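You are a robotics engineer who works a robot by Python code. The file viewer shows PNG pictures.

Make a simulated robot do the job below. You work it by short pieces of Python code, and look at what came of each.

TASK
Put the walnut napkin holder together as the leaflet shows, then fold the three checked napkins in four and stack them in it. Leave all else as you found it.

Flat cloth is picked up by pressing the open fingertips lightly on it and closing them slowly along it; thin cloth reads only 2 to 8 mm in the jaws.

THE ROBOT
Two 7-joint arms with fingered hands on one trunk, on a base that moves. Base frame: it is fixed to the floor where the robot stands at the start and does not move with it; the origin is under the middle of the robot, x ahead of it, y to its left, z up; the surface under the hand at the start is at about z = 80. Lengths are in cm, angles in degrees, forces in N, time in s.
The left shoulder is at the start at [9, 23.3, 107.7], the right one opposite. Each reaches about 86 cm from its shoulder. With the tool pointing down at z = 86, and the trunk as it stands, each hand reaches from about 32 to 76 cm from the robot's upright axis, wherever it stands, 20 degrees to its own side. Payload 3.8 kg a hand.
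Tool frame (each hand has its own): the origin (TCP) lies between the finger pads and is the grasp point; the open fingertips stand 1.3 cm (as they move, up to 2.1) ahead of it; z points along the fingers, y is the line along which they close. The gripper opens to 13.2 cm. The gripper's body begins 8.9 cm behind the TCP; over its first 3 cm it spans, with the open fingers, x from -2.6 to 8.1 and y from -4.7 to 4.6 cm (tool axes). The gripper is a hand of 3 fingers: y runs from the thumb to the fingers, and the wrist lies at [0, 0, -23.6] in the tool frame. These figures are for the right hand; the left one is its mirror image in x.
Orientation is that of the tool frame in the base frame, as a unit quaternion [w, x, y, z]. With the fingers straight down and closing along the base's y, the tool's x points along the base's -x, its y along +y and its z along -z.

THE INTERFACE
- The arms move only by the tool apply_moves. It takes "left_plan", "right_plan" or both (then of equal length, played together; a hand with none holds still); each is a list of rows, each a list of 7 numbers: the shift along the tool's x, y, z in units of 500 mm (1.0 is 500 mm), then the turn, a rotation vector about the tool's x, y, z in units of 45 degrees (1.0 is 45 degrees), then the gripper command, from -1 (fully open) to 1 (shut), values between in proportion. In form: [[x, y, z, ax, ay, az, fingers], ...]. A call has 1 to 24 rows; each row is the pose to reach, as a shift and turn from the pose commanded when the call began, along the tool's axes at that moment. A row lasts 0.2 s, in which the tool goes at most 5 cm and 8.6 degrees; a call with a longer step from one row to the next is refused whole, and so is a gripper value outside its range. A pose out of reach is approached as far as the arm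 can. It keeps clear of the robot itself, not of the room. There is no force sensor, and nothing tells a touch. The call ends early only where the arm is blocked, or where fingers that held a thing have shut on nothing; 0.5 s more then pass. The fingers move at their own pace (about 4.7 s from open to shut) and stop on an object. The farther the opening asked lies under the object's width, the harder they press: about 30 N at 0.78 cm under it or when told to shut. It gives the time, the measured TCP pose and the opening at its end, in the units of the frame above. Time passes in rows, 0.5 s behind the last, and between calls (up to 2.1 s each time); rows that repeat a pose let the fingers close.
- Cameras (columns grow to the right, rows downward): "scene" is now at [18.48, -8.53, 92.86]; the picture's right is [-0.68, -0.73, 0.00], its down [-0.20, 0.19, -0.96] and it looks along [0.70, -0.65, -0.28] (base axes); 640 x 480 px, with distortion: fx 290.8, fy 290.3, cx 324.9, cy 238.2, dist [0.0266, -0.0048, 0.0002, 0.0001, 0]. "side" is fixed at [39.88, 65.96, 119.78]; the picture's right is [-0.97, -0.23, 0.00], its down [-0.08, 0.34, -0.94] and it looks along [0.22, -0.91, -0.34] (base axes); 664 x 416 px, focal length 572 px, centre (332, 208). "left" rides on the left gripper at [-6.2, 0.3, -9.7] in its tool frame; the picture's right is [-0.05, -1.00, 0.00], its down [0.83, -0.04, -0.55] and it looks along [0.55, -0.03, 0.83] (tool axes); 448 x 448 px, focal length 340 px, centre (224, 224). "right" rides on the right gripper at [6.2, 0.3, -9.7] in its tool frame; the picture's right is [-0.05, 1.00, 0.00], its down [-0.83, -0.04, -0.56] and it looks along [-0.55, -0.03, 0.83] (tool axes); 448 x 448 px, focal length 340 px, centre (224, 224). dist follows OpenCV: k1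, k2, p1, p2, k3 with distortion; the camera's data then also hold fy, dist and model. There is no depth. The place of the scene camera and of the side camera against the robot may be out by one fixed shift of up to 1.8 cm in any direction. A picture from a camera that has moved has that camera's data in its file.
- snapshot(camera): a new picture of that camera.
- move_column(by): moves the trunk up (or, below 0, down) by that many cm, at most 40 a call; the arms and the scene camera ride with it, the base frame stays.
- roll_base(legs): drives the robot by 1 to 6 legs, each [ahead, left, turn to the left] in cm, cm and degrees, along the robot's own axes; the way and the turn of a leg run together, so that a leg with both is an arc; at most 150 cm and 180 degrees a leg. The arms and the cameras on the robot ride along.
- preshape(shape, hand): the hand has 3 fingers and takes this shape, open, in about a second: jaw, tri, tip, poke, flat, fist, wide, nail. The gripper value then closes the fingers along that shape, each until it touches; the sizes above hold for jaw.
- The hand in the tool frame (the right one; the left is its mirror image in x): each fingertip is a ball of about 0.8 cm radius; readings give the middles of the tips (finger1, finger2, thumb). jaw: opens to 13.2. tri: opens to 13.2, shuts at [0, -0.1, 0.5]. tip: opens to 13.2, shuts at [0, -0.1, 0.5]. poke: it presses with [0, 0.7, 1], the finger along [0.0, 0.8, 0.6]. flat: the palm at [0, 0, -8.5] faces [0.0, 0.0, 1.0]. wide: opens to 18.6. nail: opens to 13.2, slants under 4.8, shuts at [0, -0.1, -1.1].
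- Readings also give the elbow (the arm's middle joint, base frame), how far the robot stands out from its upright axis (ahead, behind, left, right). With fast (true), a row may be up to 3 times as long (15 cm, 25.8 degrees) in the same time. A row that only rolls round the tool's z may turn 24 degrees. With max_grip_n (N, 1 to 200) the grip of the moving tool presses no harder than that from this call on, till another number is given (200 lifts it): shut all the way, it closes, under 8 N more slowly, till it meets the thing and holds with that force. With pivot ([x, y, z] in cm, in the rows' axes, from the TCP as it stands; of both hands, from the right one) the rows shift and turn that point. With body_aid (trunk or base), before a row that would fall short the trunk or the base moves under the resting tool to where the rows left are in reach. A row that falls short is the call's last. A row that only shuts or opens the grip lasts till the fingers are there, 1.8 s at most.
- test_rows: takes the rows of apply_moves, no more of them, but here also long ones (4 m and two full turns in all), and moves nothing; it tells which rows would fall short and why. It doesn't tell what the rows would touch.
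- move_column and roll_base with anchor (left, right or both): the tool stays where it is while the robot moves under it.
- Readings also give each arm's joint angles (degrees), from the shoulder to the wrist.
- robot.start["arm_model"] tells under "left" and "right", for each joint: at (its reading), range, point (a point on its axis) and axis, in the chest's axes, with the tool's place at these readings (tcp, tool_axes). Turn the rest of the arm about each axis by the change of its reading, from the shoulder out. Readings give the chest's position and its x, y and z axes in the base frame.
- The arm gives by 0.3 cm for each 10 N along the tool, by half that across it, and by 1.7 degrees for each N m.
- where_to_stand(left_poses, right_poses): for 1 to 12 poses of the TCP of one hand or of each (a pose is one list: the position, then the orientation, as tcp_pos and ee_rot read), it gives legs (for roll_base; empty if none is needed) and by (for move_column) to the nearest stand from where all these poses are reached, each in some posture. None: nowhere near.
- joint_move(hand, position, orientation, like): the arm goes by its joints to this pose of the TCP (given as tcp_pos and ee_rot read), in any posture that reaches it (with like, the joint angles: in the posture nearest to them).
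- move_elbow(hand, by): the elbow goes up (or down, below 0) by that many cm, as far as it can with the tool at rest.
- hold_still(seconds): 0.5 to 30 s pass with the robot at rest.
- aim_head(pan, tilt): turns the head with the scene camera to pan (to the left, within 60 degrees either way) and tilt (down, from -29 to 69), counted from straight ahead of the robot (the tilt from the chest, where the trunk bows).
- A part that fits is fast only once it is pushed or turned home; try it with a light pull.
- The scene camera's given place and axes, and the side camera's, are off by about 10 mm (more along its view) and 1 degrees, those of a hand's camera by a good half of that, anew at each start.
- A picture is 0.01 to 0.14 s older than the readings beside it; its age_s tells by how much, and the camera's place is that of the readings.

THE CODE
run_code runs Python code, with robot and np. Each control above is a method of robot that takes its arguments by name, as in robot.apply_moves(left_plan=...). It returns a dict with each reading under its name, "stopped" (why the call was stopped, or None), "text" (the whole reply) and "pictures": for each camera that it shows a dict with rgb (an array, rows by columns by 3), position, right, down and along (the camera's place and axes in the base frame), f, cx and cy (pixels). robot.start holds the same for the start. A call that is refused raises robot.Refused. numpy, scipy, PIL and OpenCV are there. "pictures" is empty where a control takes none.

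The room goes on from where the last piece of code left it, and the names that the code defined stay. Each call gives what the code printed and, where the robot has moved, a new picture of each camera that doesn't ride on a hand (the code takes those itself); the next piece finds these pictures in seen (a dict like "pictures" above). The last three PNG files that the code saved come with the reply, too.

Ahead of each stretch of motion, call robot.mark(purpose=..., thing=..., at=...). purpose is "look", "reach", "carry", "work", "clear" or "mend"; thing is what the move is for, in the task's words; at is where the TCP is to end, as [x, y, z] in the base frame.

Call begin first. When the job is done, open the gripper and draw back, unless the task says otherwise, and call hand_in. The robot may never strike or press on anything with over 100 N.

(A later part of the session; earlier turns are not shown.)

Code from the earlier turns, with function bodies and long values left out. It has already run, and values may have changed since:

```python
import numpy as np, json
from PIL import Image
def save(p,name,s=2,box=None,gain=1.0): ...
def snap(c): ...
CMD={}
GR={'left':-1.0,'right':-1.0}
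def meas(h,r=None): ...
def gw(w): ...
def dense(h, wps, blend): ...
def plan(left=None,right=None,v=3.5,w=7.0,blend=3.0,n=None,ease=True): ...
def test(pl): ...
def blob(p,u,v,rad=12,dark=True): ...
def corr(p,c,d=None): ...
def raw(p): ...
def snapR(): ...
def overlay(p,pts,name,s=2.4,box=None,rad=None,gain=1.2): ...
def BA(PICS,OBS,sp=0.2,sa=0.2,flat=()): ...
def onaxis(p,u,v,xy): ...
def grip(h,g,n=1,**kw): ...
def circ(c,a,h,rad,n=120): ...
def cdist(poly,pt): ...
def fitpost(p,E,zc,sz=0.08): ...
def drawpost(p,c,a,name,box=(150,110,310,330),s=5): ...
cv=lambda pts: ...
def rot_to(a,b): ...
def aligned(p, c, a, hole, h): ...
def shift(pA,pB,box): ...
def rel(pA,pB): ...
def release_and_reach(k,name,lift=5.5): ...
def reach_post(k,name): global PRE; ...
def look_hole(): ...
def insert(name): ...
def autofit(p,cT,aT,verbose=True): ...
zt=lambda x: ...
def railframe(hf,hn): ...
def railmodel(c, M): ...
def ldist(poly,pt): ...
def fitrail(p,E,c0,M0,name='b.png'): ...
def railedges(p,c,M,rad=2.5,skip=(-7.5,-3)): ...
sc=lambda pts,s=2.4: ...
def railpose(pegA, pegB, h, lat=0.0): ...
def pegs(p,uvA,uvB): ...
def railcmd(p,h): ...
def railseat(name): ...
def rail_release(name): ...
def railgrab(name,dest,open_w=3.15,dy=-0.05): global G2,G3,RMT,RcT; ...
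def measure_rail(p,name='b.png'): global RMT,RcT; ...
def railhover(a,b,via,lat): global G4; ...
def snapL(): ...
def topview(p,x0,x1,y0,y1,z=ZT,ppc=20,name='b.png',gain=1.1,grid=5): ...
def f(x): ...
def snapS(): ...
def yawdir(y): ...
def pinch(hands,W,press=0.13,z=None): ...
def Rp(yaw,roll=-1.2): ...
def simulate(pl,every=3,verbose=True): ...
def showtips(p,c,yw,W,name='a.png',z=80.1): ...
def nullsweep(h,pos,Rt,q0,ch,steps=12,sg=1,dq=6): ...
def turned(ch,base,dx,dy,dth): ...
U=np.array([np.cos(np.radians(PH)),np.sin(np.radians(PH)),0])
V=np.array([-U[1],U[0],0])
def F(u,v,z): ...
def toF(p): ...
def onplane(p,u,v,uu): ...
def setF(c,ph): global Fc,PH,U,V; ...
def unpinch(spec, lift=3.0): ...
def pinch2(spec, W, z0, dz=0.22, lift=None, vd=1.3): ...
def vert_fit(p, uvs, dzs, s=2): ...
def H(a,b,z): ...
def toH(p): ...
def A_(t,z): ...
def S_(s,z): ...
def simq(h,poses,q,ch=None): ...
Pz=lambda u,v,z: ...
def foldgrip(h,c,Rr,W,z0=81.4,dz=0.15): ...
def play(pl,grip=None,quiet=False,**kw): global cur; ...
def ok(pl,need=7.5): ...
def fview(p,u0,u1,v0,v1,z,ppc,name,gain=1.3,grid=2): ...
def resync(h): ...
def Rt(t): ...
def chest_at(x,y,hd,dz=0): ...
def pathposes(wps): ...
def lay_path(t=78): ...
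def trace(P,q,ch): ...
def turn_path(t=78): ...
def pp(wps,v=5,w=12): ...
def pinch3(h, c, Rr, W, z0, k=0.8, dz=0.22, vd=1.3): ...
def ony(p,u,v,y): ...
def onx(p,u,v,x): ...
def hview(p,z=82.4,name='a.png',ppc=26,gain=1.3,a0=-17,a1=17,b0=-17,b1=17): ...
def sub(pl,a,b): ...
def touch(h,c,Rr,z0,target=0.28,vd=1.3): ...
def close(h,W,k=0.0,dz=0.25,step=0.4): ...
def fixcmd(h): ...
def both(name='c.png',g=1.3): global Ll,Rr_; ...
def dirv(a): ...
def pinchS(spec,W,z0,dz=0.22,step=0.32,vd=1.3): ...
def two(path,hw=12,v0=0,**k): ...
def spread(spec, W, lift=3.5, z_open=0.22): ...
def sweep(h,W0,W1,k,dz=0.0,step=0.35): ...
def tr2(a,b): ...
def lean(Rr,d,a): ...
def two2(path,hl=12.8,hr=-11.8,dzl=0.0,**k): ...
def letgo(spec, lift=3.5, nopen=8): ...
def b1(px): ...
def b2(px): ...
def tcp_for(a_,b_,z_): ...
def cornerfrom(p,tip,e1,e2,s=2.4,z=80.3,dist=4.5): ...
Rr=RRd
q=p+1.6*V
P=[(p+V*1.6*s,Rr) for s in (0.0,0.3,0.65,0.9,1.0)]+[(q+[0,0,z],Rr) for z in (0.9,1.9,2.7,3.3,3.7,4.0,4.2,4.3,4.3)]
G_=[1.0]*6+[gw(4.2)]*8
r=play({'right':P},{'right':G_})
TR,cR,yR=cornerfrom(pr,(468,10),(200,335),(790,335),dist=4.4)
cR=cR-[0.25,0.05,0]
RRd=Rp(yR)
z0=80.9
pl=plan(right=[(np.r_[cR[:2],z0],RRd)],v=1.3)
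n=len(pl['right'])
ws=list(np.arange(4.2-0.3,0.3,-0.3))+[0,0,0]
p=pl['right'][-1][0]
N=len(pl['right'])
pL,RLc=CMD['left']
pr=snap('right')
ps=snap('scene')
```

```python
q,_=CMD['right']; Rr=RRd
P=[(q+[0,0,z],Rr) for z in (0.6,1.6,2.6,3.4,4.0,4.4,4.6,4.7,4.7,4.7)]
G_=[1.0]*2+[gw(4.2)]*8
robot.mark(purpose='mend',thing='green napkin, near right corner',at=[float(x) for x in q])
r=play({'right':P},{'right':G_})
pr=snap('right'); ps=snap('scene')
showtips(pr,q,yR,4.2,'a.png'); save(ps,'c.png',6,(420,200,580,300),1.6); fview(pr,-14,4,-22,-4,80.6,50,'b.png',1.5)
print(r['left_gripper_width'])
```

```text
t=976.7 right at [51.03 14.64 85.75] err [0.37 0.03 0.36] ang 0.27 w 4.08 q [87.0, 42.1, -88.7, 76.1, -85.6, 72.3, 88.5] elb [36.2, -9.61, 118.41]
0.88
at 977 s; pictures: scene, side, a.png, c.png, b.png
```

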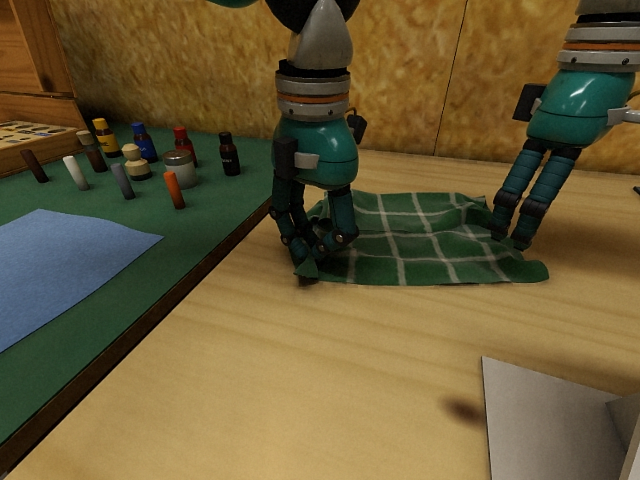

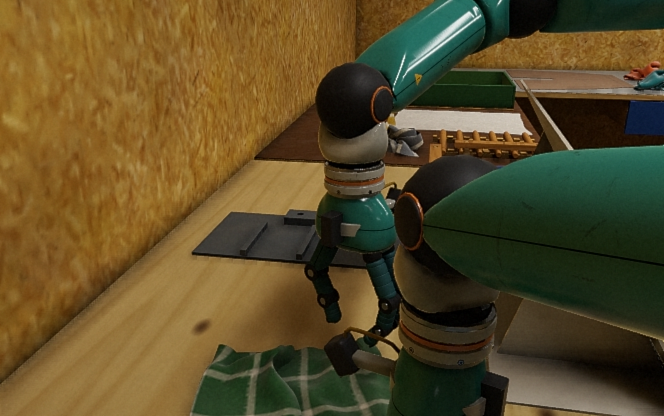

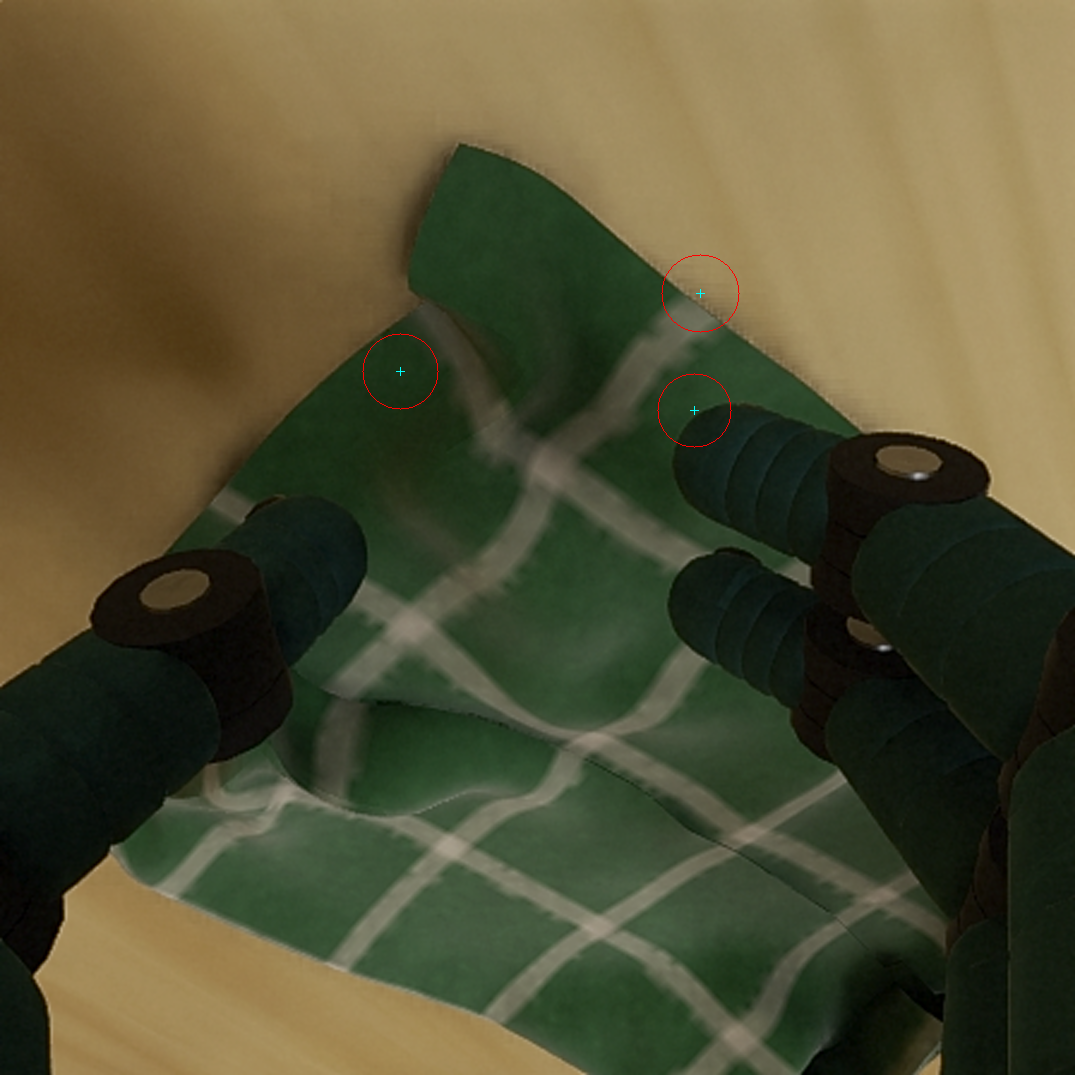

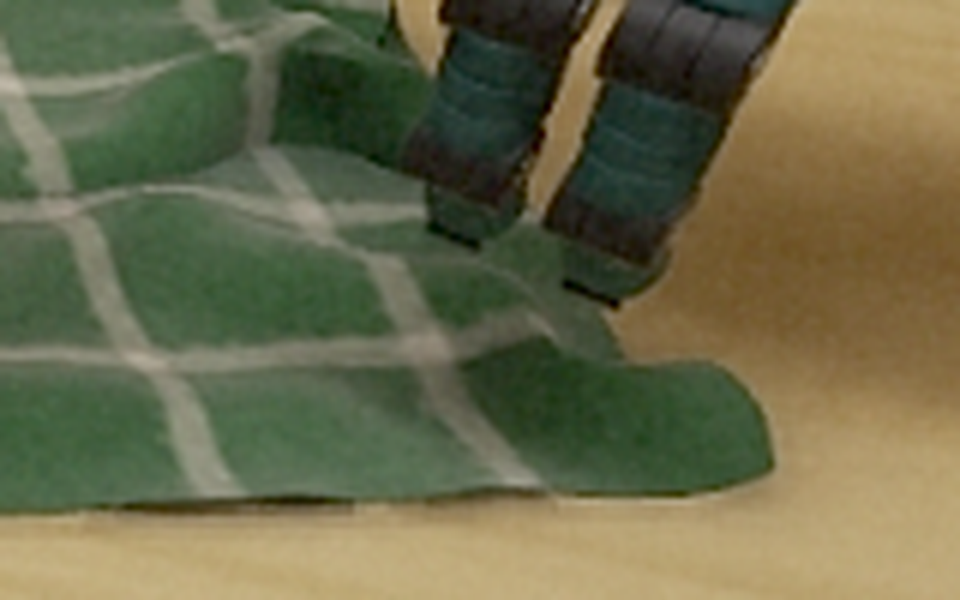

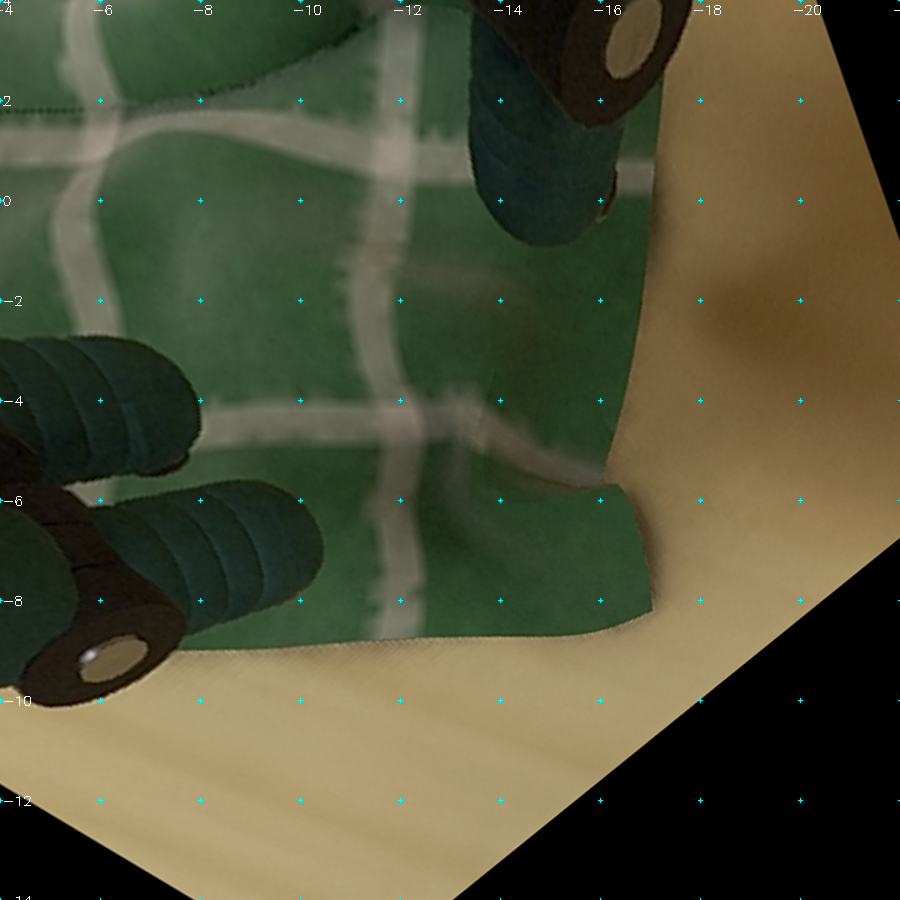

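```python
cR=F(-5.6,-14.6,80.9)-[0.3,0.03,0]; RRd=Rp(93); W0=3.8
pl=plan(right=[(np.r_[cR[:2],83.2],RRd),(cR,RRd)],v=1.3,w=7,blend=0.8); n=len(pl['right'])
ws=list(np.arange(W0-0.32,0.3,-0.32))+[0,0,0]; p=pl['right'][-1][0]
pl['right']+=[(p-[0,0,0.22*min(1,(i+1)/(0.7*(len(ws)-3)))],RRd) for i in range(len(ws))]
print(n,len(pl['right']))
if ok(pl,5.5):
    robot.mark(purpose='reach',thing='green napkin, near right corner',at=[float(cR[0]),float(cR[1]),81.0])
    r=play(pl,{'right':[gw(W0)]*n+[gw(w) for w in ws]})
    print(r['right_fingertips'])
    pr=snap('right'); ps=snap('scene')
    save(pr,'b.png',2,None,1.5); save(ps,'c.png',3,(230,150,600,330),1.5)
```

```text
7 20
right end q [ 82.  40. -90.  72. -88.  69.  58.] elbow [ 36.  -9. 115.] wrist [ 52.  14. 104.] min clear [ 8.5  9.2 20.2] margin 43 ik err 0.01
t=982.3 right at [51.58 13.59 81.24] err [0.33 0.05 0.56] ang 0.32 w 0.7 q [82.6, 39.9, -89.3, 71.7, -88.2, 69.3, 57.9] elb [36.02, -9.29, 115.62]
[[1.21, 0.6, 0.32], [-1.17, 0.62, 0.18], [0.01, -0.56, 0.04]]
at 982 s; pictures: scene, side, b.png, c.png
```

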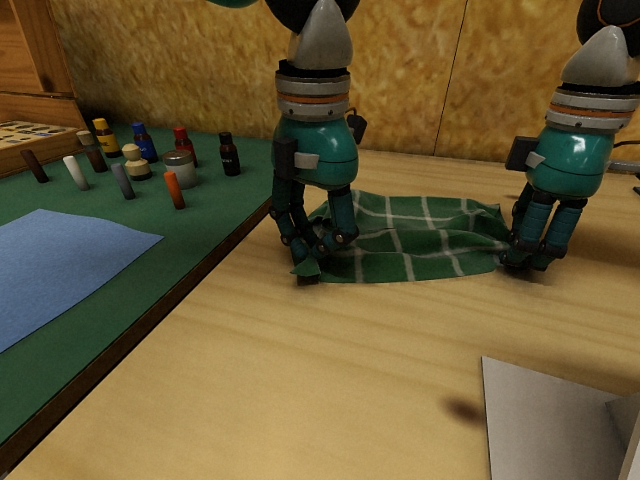

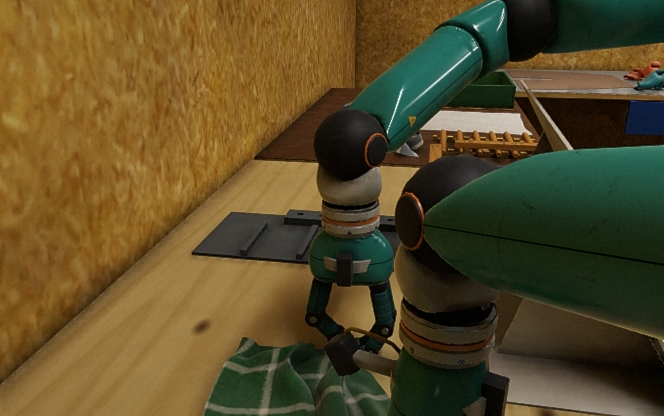

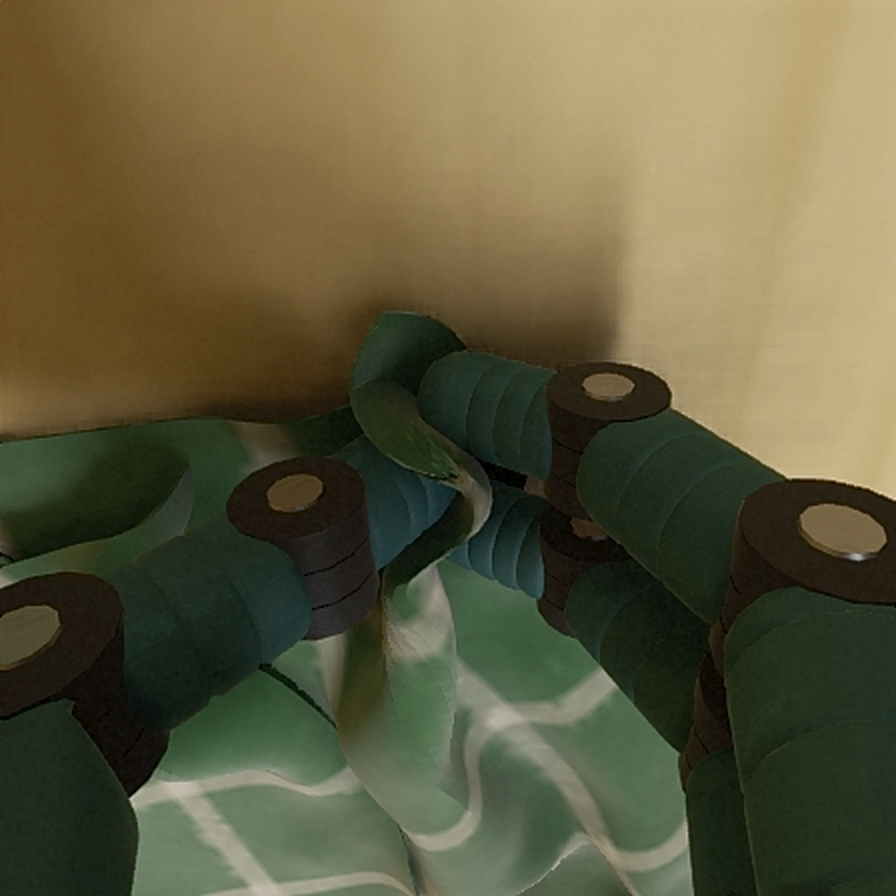

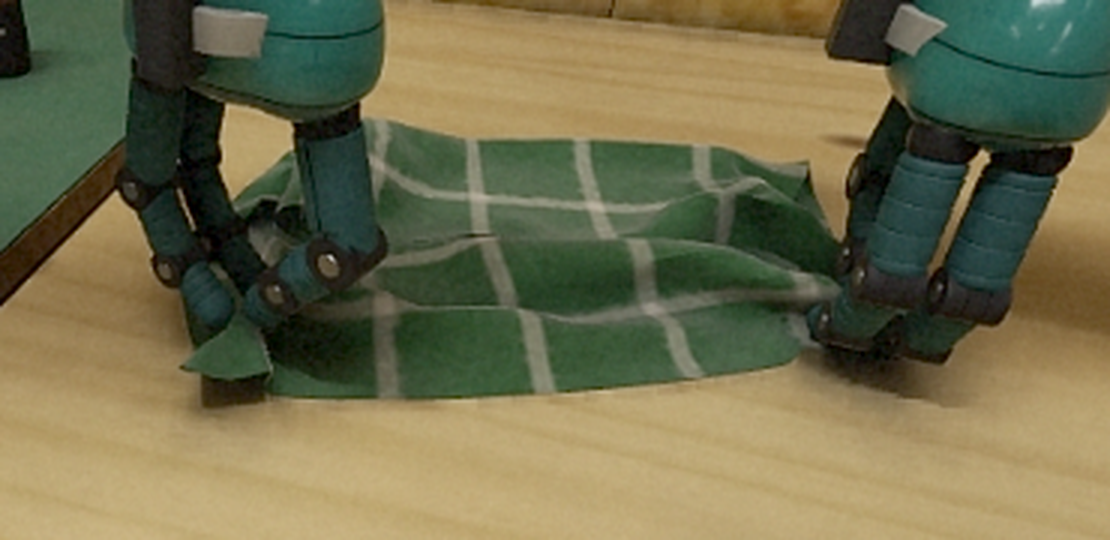

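```python
RL=Rp(-19); RR=Rp(88)
pl=plan(left=[(F(-6.3,11.2,90),RL),(F(-6,12.5,102),RL),(F(-6,12.6,112),RL)],
        right=[(F(-5.8,-13.2,89),Rp(91)),(F(-6,-12.1,101),RR),(F(-6,-12.0,111),RR)],v=3.2)
print(len(pl['left']),[round(float(np.linalg.norm(a[0]-b[0])),1) for a,b in zip(pl['left'],pl['right'])])
if ok(pl,5.5):
    robot.mark(purpose='work',thing='green napkin: first fold',at=[float(x) for x in F(-6,12.6,112)])
    r=play(pl)
    ps=snap('scene'); pd=snap('side')
    save(ps,'a.png',2,None,1.4)
```

```text
12 [24.1, 24.4, 24.5, 24.6, 24.6, 24.6, 24.6, 24.6, 24.6, 24.6, 24.6, 24.6]
left end q [105.  50. -71.  87. -75. 100. -60.] elbow [ 19.  58. 130.] wrist [ 40.  38. 136.] min clear [41.4 21.6 21.6] margin 15 ik err 0.0
right end q [108.  47. -79.  74. -72.  96.  65.] elbow [ 35.  -9. 131.] wrist [ 51.  16. 135.] min clear [ 9.2  9.9 19.3] margin 19 ik err 0.0
t=985.5 left at [ 40.75  38.55 112.07] err [0.2  0.1  0.07] ang 0.21 w 0.88 q [104.9, 49.5, -70.2, 86.4, -75.4, 100.6, -60.5] elb [19.32, 58.21, 129.8]
t=985.5 right at [ 50.47  15.82 111.35] err [0.3  0.01 0.35] ang 0.19 w 0.62 q [108.5, 47.0, -79.5, 72.9, -71.6, 96.8, 64.1] elb [34.58, -8.92, 130.89]
at 986 s; pictures: scene, side, a.png
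```

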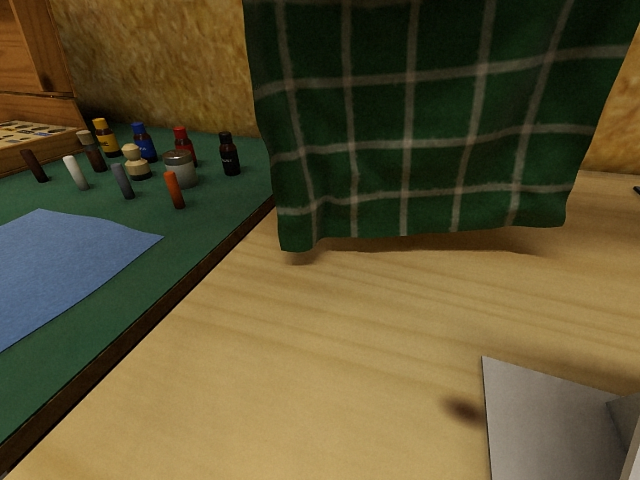

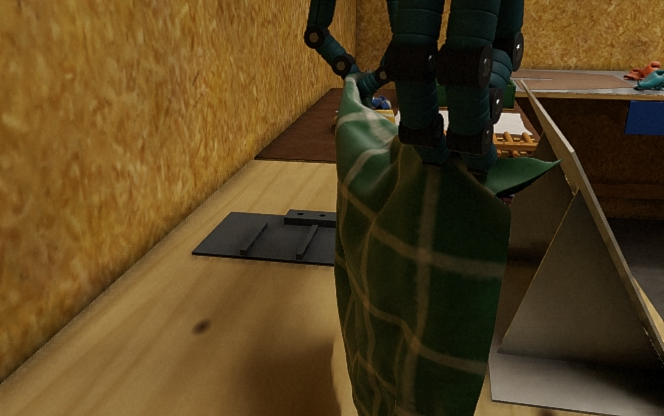

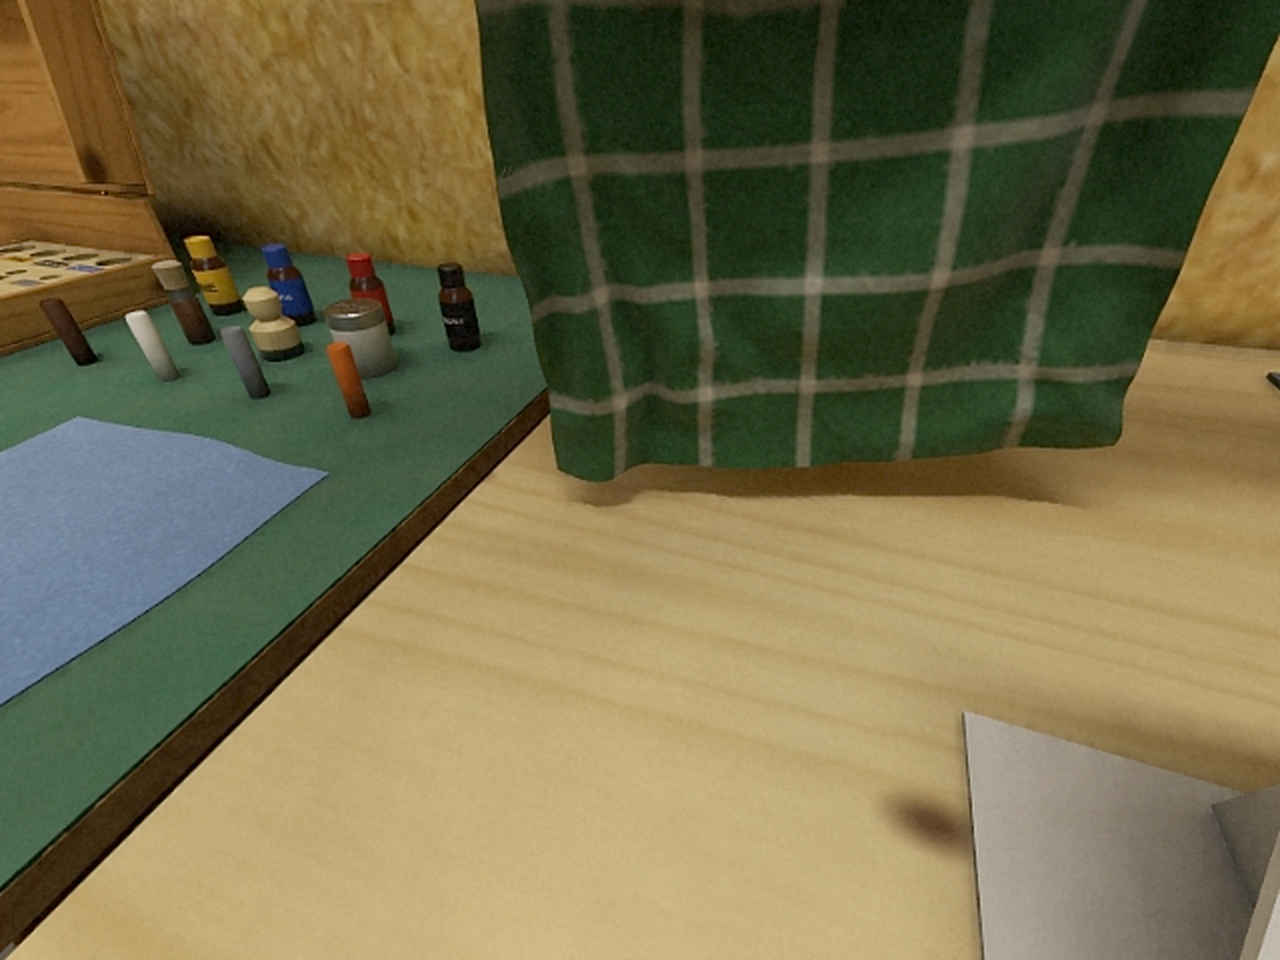

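```python
pathL=[(-13.2,110.9),(-12.8,107),(-6.7,101.8),(-0.2,95.9),(2.6,93.4),(4.2,91.6),(-0.3,90.5),(-4.0,88.2)]
pathR=[(-13.2,108.9),(-12.8,105.0),(-6.7,99.8),(-0.2,93.9),(2.6,91.5),(4.0,89.9),(0.5,89.0),(-2.2,87.2)]
pl=plan(left=[(F(u,12.6,z),RL) for u,z in pathL],right=[(F(u,-12.0,z),RR) for u,z in pathR],v=2.4,blend=1.5); print(len(pl['left']))
if ok(pl,5.5):
    robot.mark(purpose='work',thing='green napkin: first fold',at=[float(x) for x in F(-8.5,12.6,81.3)])
    r=play(pl)
    ps=snap('scene'); pl_=snap('left'); pr=snap('right')
    save(ps,'a.png',3,(200,130,620,350),1.4); fview(ps,-22,12,-24,22,80.4,24,'b.png',1.4)
    Image.fromarray(np.hstack([pl_['rgb'],pr['rgb']])).resize((1344,672)).save('c.png')
```

```text
19
left end q [ 85.  43. -81.  87. -93.  79. -60.] elbow [ 21.  59. 118.] wrist [ 42.  39. 112.] min clear [41.  26.1 20.4] margin 15 ik err 0.0
right end q [ 89.  36. -87.  64. -83.  76.  60.] elbow [ 36.  -6. 118.] wrist [ 54.  17. 111.] min clear [11.  11.6 12.8] margin 19 ik err 0.01
t=992.6 left at [42.61 39.29 88.22] err [0.22 0.05 0.02] ang 0.05 w 0.88 q [85.8, 43.1, -81.9, 86.1, -92.1, 78.4, -60.9] elb [20.79, 58.51, 118.21]
t=992.6 right at [53.99 17.33 87.52] err [0.33 0.04 0.32] ang 0.3 w 0.62 q [89.3, 35.2, -87.1, 63.0, -83.3, 76.1, 59.3] elb [36.5, -5.49, 118.3]
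at 993 s; pictures: scene, side, a.png, b.png, c.png
```

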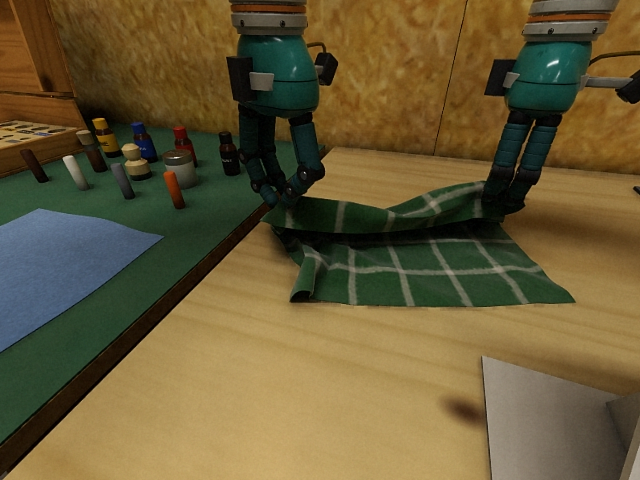

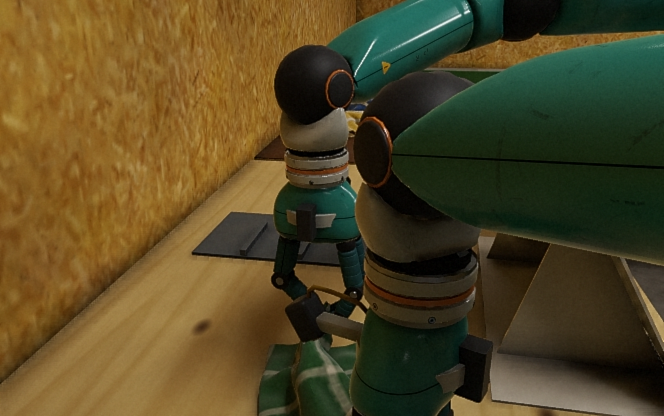

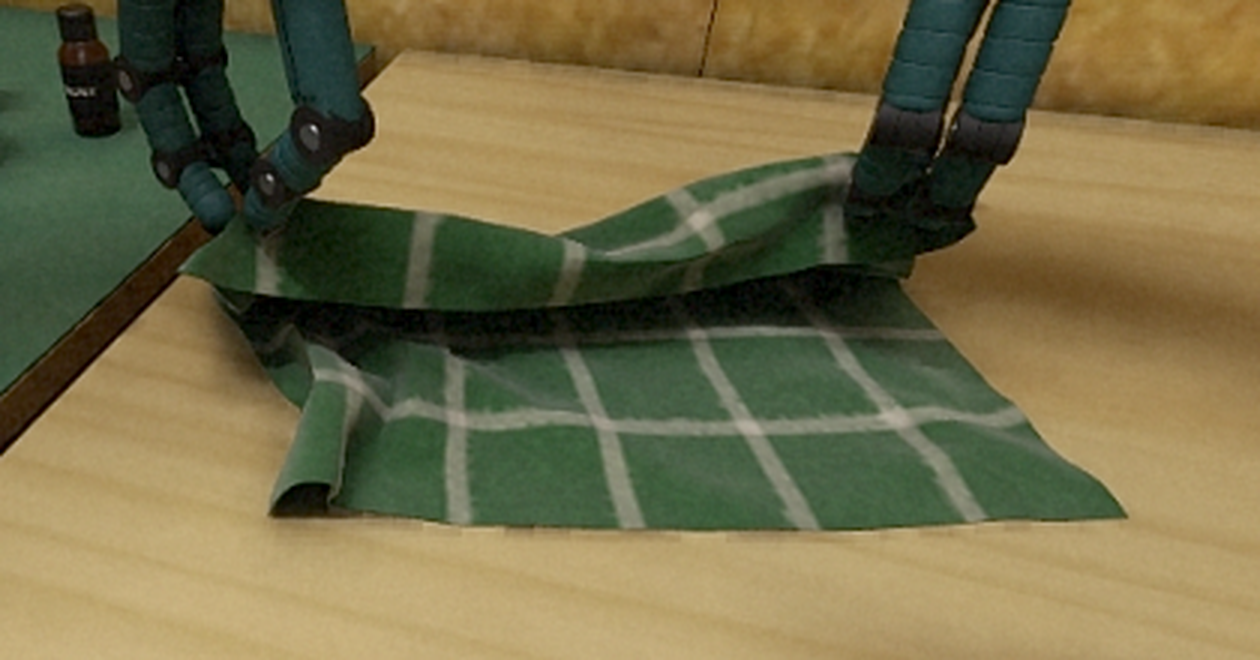

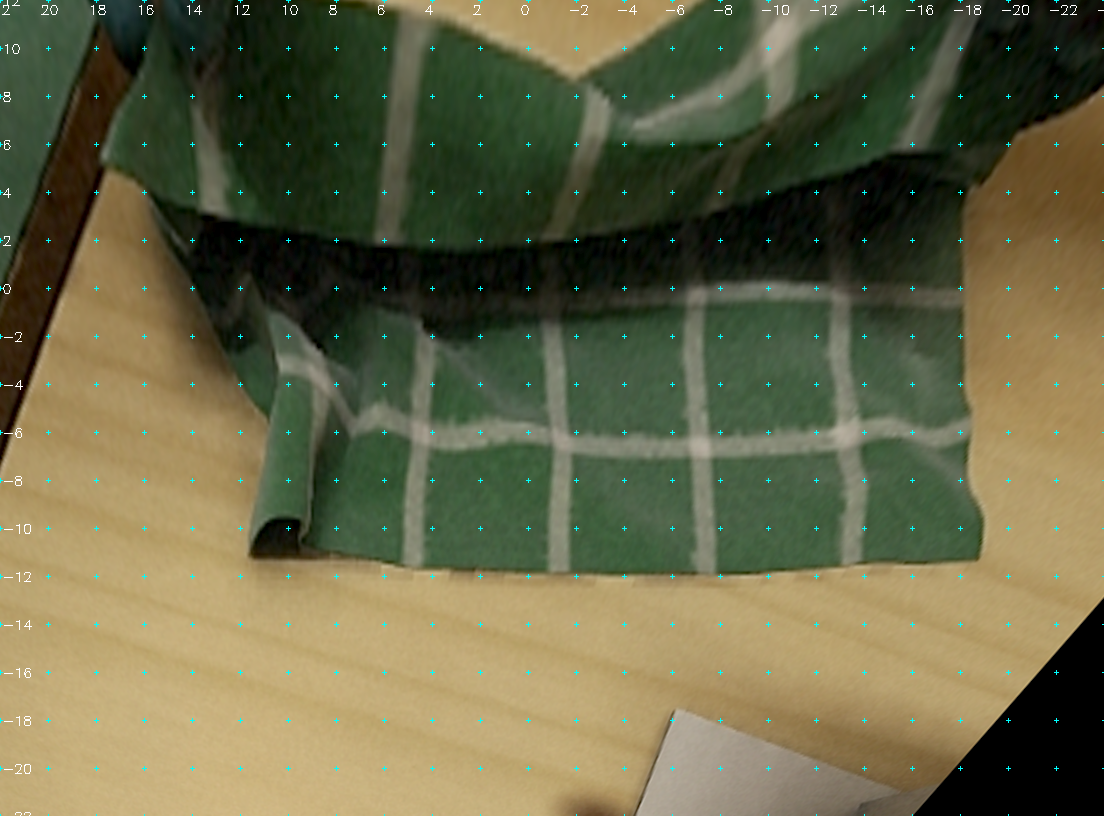

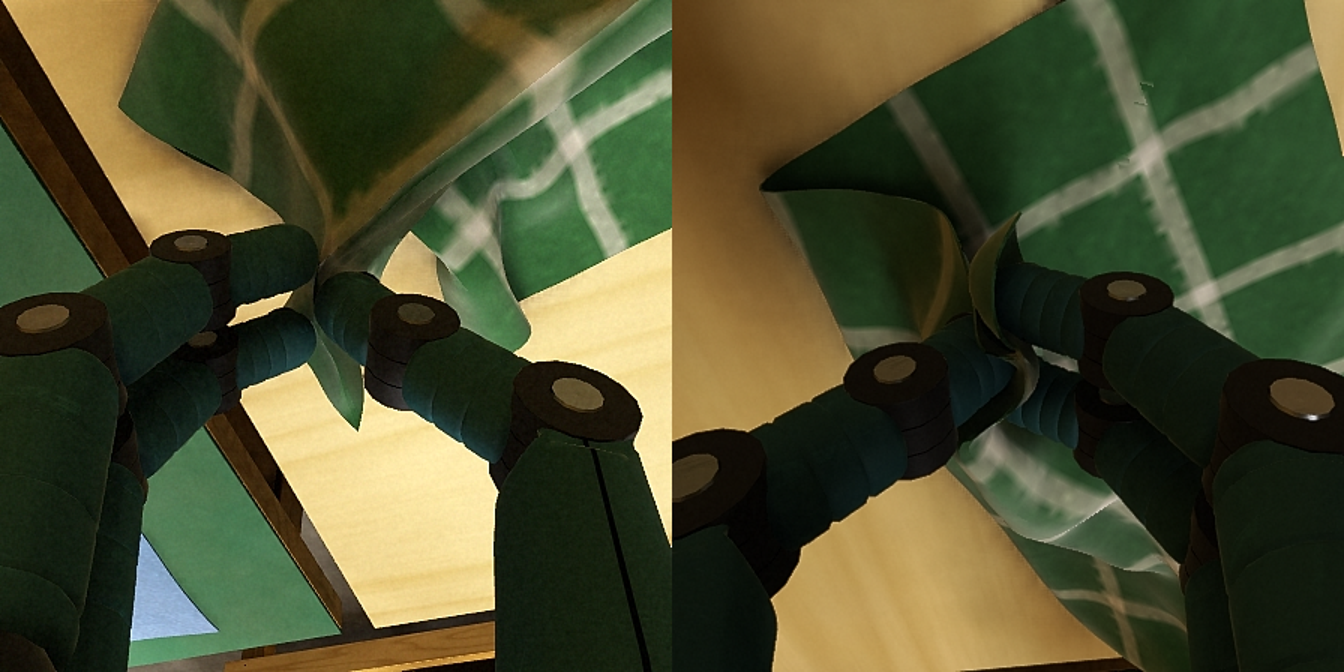

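```python
pl=plan(left=[(F(0.5,12.2,92),RL),(F(3.2,10.5,97),RL),(F(4.0,6.6,101.5),RL)],right=[(F(1.2,-12.4,90.5),RR),(F(3.2,-14.1,95.2),RR),(F(3.8,-18.0,99.6),RR)],v=2.6,blend=2); print(len(pl['left']))
if ok(pl,5.5):
    robot.mark(purpose='mend',thing='green napkin: draw the lower half flat',at=[float(x) for x in F(4,6.6,101.5)])
    r=play(pl)
    ps=snap('scene')
    save(ps,'a.png',3,(200,130,620,350),1.4); fview(ps,-22,12,-26,20,80.4,24,'b.png',1.4)
```

```text
9
left end q [100.  29. -77.  51. -84.  92. -78.] elbow [ 25.  49. 124.] wrist [ 52.  36. 125.] min clear [37.4 27.  26.6] margin 23 ik err 0.0
right end q [ 99.  30. -84.  32. -78.  90.  37.] elbow [ 36.  -1. 123.] wrist [ 62.  14. 123.] min clear [11.2 12.2 24. ] margin 25 ik err 0.0
t=998.0 left at [ 52.34  36.91 101.52] err [0.24 0.07 0.02] ang 0.15 w 0.85 q [100.3, 28.0, -77.1, 49.8, -83.9, 92.0, -79.4] elb [25.0, 48.69, 123.9]
t=998.0 right at [61.8  14.1  99.94] err [ 0.27 -0.02  0.34] ang 0.12 w 0.62 q [99.1, 28.1, -83.4, 29.3, -78.2, 91.2, 35.5] elb [35.91, 0.1, 122.89]
at 998 s; pictures: scene, side, a.png, b.png
```

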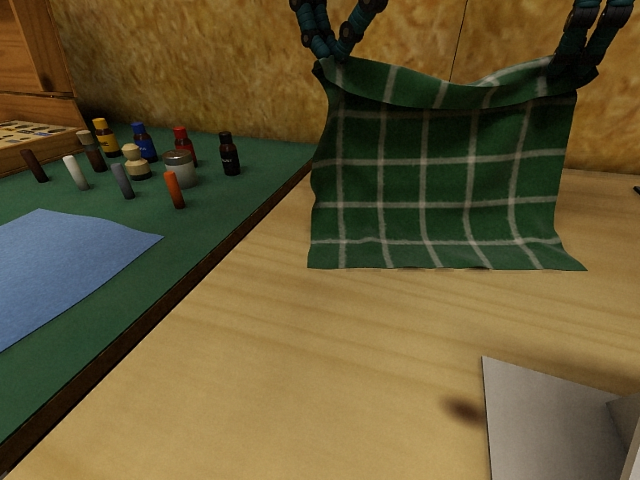

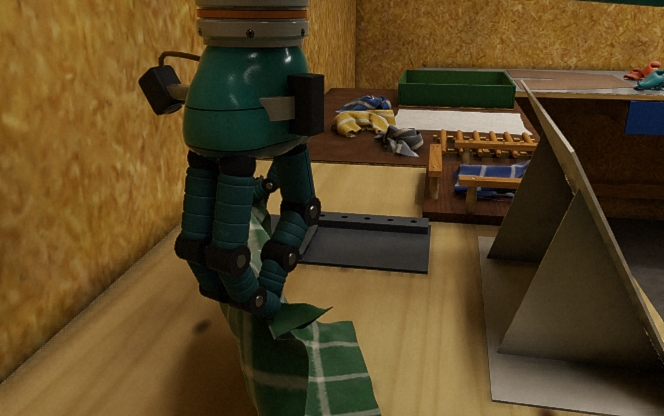

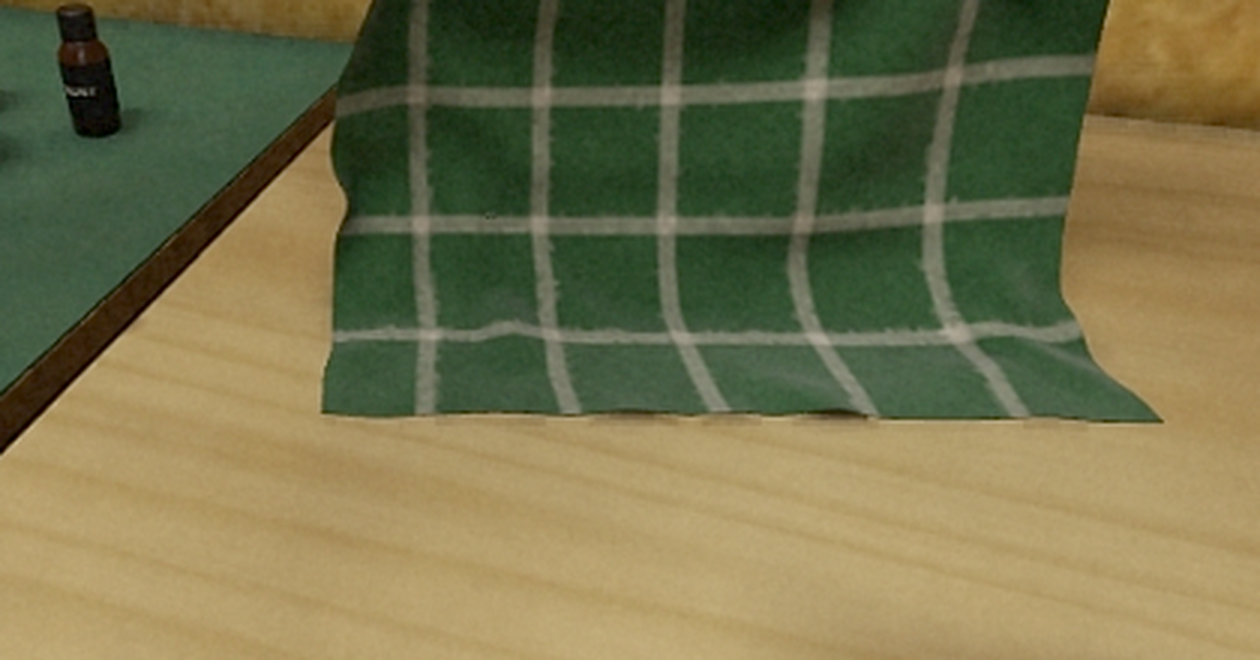

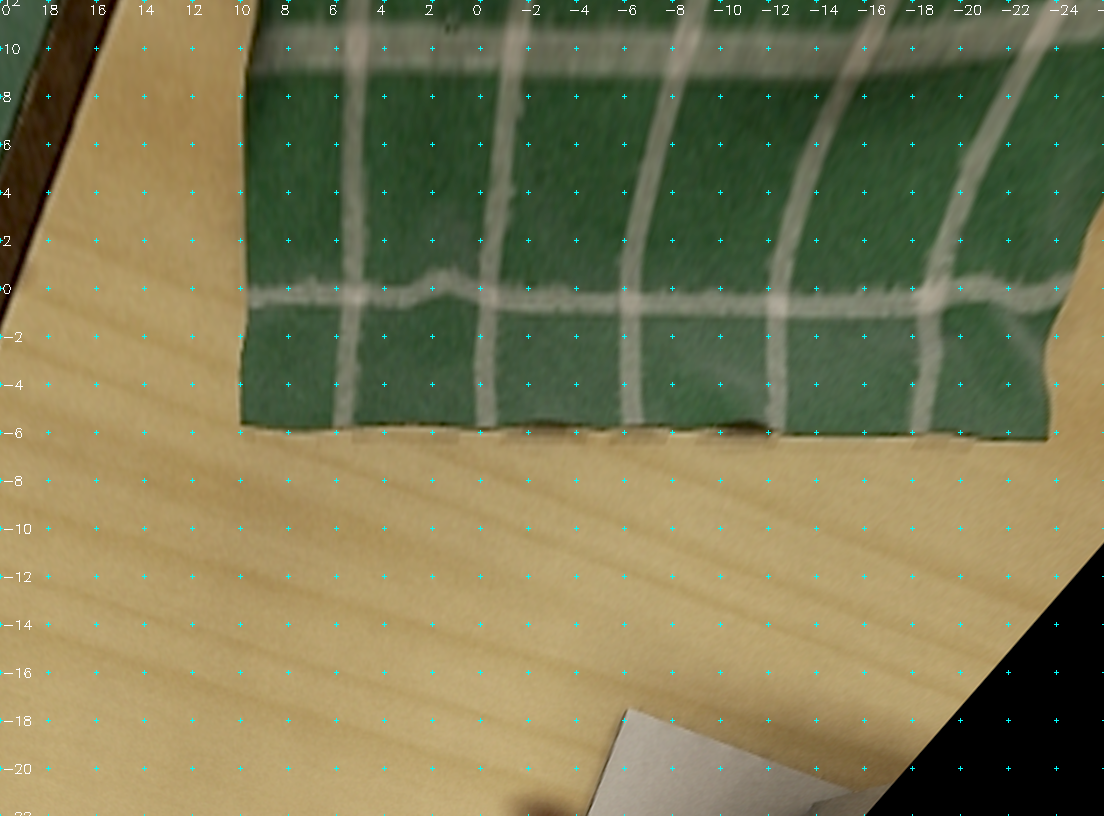

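```python
RLl=lean(RL,23,5); RRl=lean(RR,23,6)
pl=plan(left=[(F(5.8,6.3,96.5),RLl),(F(6.0,6.0,92.3),RLl),(F(2.5,5.8,90.3),RL),(F(-0.2,5.8,87.6),RL),(F(-1.4,5.8,85.0),RL)],
        right=[(F(5.6,-18.4,94.4),RRl),(F(5.8,-18.8,90.2),RRl),(F(3.0,-19.2,88.4),RR),(F(0.8,-19.4,86.2),RR),(F(-0.2,-19.4,84.2),RR)],v=2.2,blend=1.5); print(len(pl['left']))
if ok(pl,5.5):
    robot.mark(purpose='work',thing='green napkin: first fold',at=[float(x) for x in F(-2,5.8,81.3)])
    r=play(pl)
    ps=snap('scene'); pl_=snap('left'); pr=snap('right')
    fview(ps,-16,16,-28,18,80.4,24,'a.png',1.4)
    fview(pl_,-12,10,-4,16,80.3,40,'b.png',1.2); fview(pr,-12,10,-28,-8,80.3,40,'c.png',1.5)
```

```text
11
left end q [ 86.  28. -83.  66. -92.  77. -66.] elbow [ 24.  51. 116.] wrist [ 47.  34. 109.] min clear [35.4 24.2 24.3] margin 25 ik err 0.01
right end q [ 85.  36. -87.  51. -83.  75.  46.] elbow [ 36.  -7. 116.] wrist [ 59.  11. 108.] min clear [ 8.9  9.8 27.9] margin 27 ik err 0.01
t=1003.4 left at [47.66 34.05 85.04] err [0.21 0.06 0.04] ang 0.17 w 0.85 q [86.3, 27.9, -82.9, 65.5, -92.1, 77.0, -66.4] elb [24.22, 51.0, 115.61]
t=1003.4 right at [58.7  11.3  84.55] err [0.3  0.04 0.35] ang 0.23 w 0.6 q [84.9, 35.3, -86.3, 49.8, -82.6, 75.0, 44.9] elb [36.29, -6.3, 116.01]
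at 1004 s; pictures: scene, side, a.png, b.png, c.png
```

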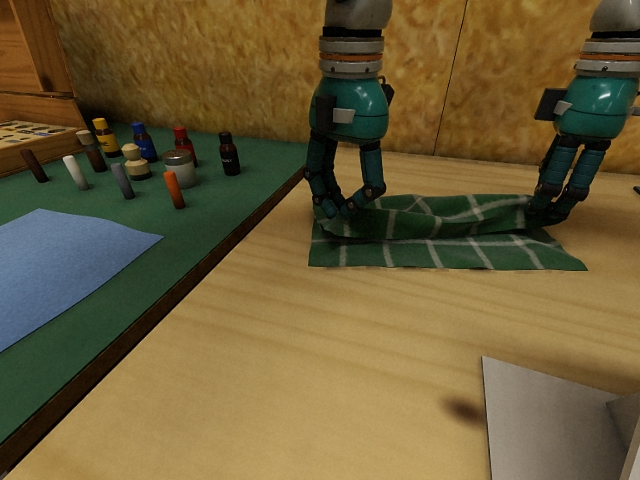

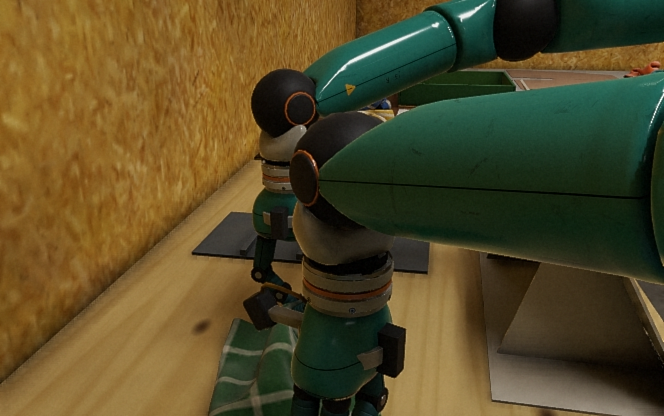

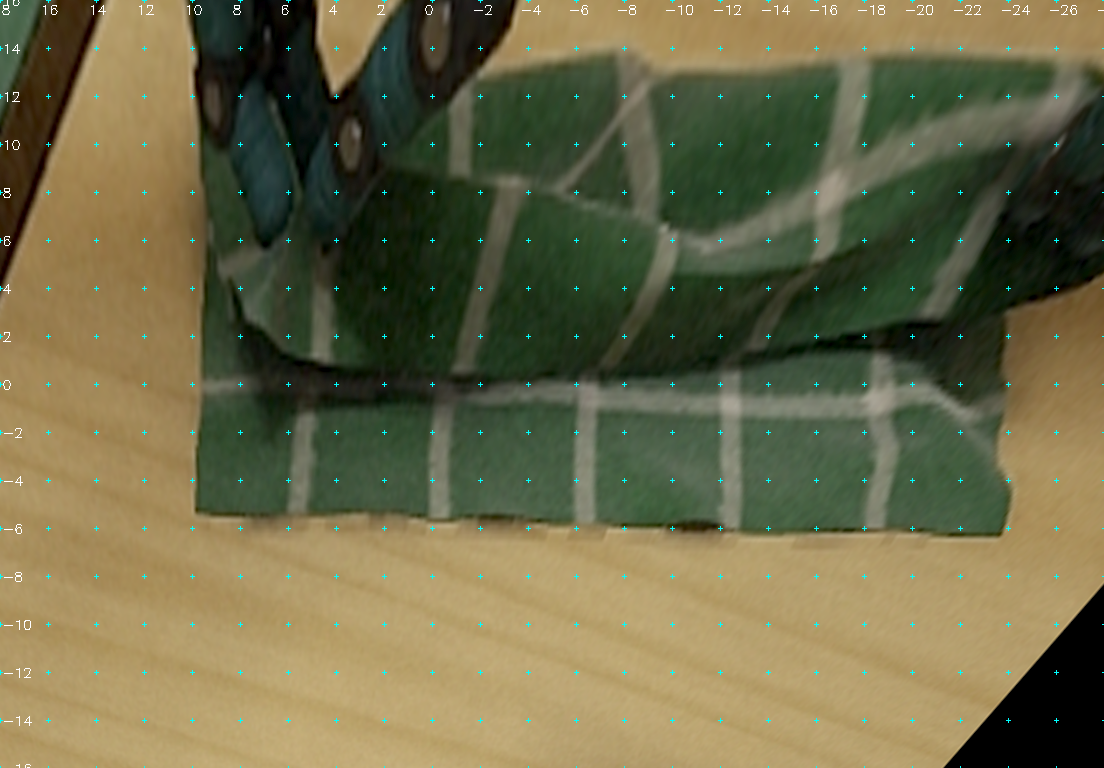

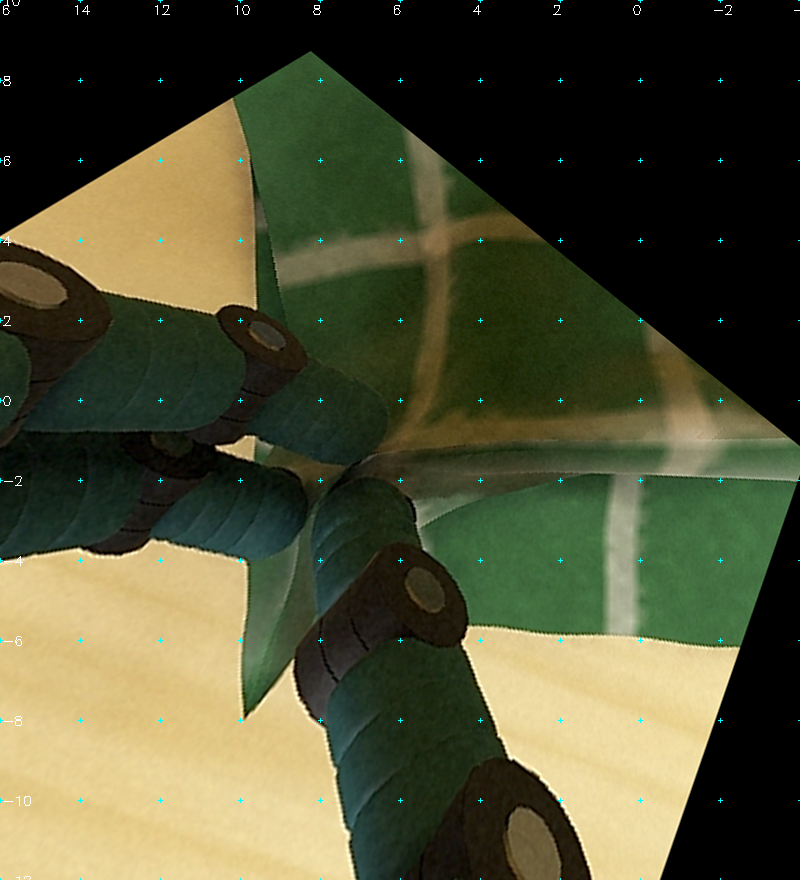

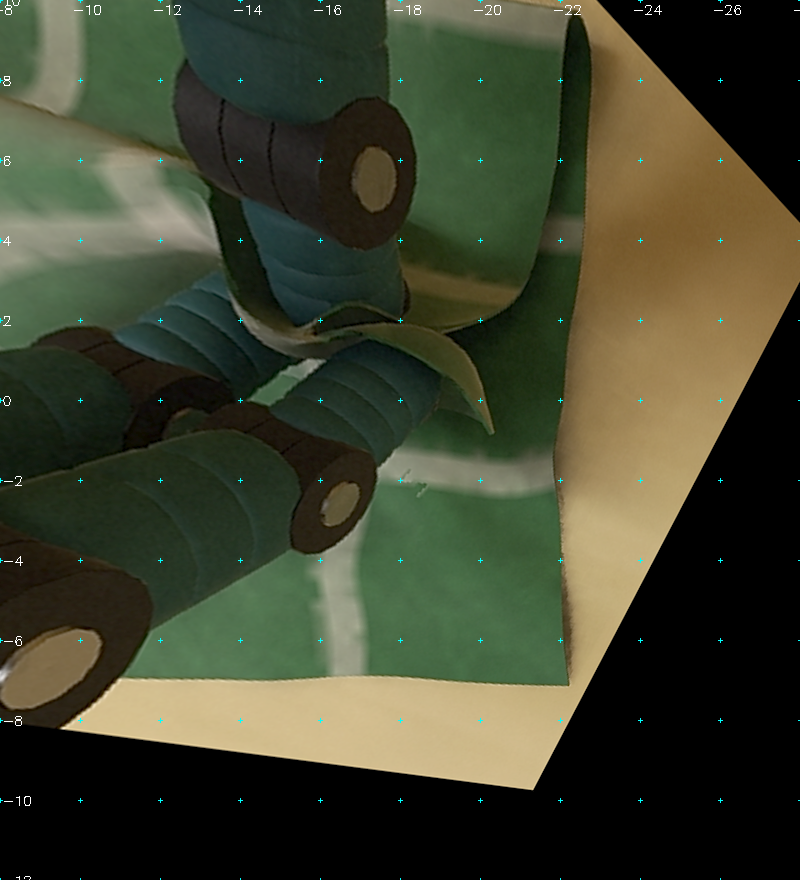

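```python
RR2=Rp(97)
apL=[(F(-3.3,5.7,85.0),RL),(F(-3.0,5.6,83.6),RL),(F(-1.3,5.5,81.35),RL)]
apR=[(F(-3.0,-19.5,84.1),Rp(93)),(F(-2.8,-19.5,83.0),RR2),(F(-1.2,-19.6,81.05),RR2)]
pl,G_=letgo({'left':(apL,4.2,0),'right':(apR,4.6,1)},lift=4.0)
n=len(pl['left'])-11
sh=-1.4*U+1.3*V
for i in range(n,len(pl['left'])):
    s_=min(1,(i-n+1)/8); pl['left'][i]=(pl['left'][i][0]+sh*s_,pl['left'][i][1])
# leave upward and outward so that the scene camera sees the strip
pl2=dict(pl)
print(len(pl['left']),[toF(p[0]) for p in pl['right'][n-1::2]])
if ok(pl,5.5):
    robot.mark(purpose='work',thing='green napkin: first fold, set the corners down',at=[float(x) for x in F(-2.6,6.8,81.4)])
    r=play(pl,G_)
    ps=snap('scene'); pl_=snap('left'); pr=snap('right')
    fview(ps,-16,16,-28,18,80.6,24,'a.png',1.4)
    fview(pl_,-12,10,-4,16,80.6,40,'b.png',1.2); fview(pr,-12,10,-28,-8,80.6,40,'c.png',1.5)
```

```text
18 [array([ -1.2, -19.6,  81. ]), array([ -2.1, -19.3,  81.1]), array([ -2.6, -19.2,  81.2]), array([ -3.1, -19.1,  81.2]), array([ -3.5, -18.9,  81.2]), array([ -3.5, -18.9,  82.4])]
left end q [ 86.  31. -83.  73. -93.  77. -62.] elbow [ 24.  53. 116.] wrist [ 46.  34. 109.] min clear [35.4 22.7 22.7] margin 38 ik err 0.01
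right end q [ 85.  43. -87.  67. -84.  74.  46.] elbow [ 36. -10. 117.] wrist [ 56.  10. 109.] min clear [ 7.5  8.3 24.7] margin 41 ik err 0.0
t=1010.7 left at [46.05 34.43 85.55] err [0.19 0.03 0.  ] ang 0.28 w 4.1 q [86.2, 31.2, -83.0, 72.0, -92.5, 77.1, -63.2] elb [23.61, 52.69, 116.11]
t=1010.7 right at [55.47 10.42 85.49] err [0.3  0.02 0.24] ang 0.32 w 4.17 q [84.9, 42.9, -86.7, 66.0, -84.7, 73.9, 45.2] elb [36.1, -10.4, 117.39]
at 1011 s; pictures: scene, side, a.png, b.png, c.png
```

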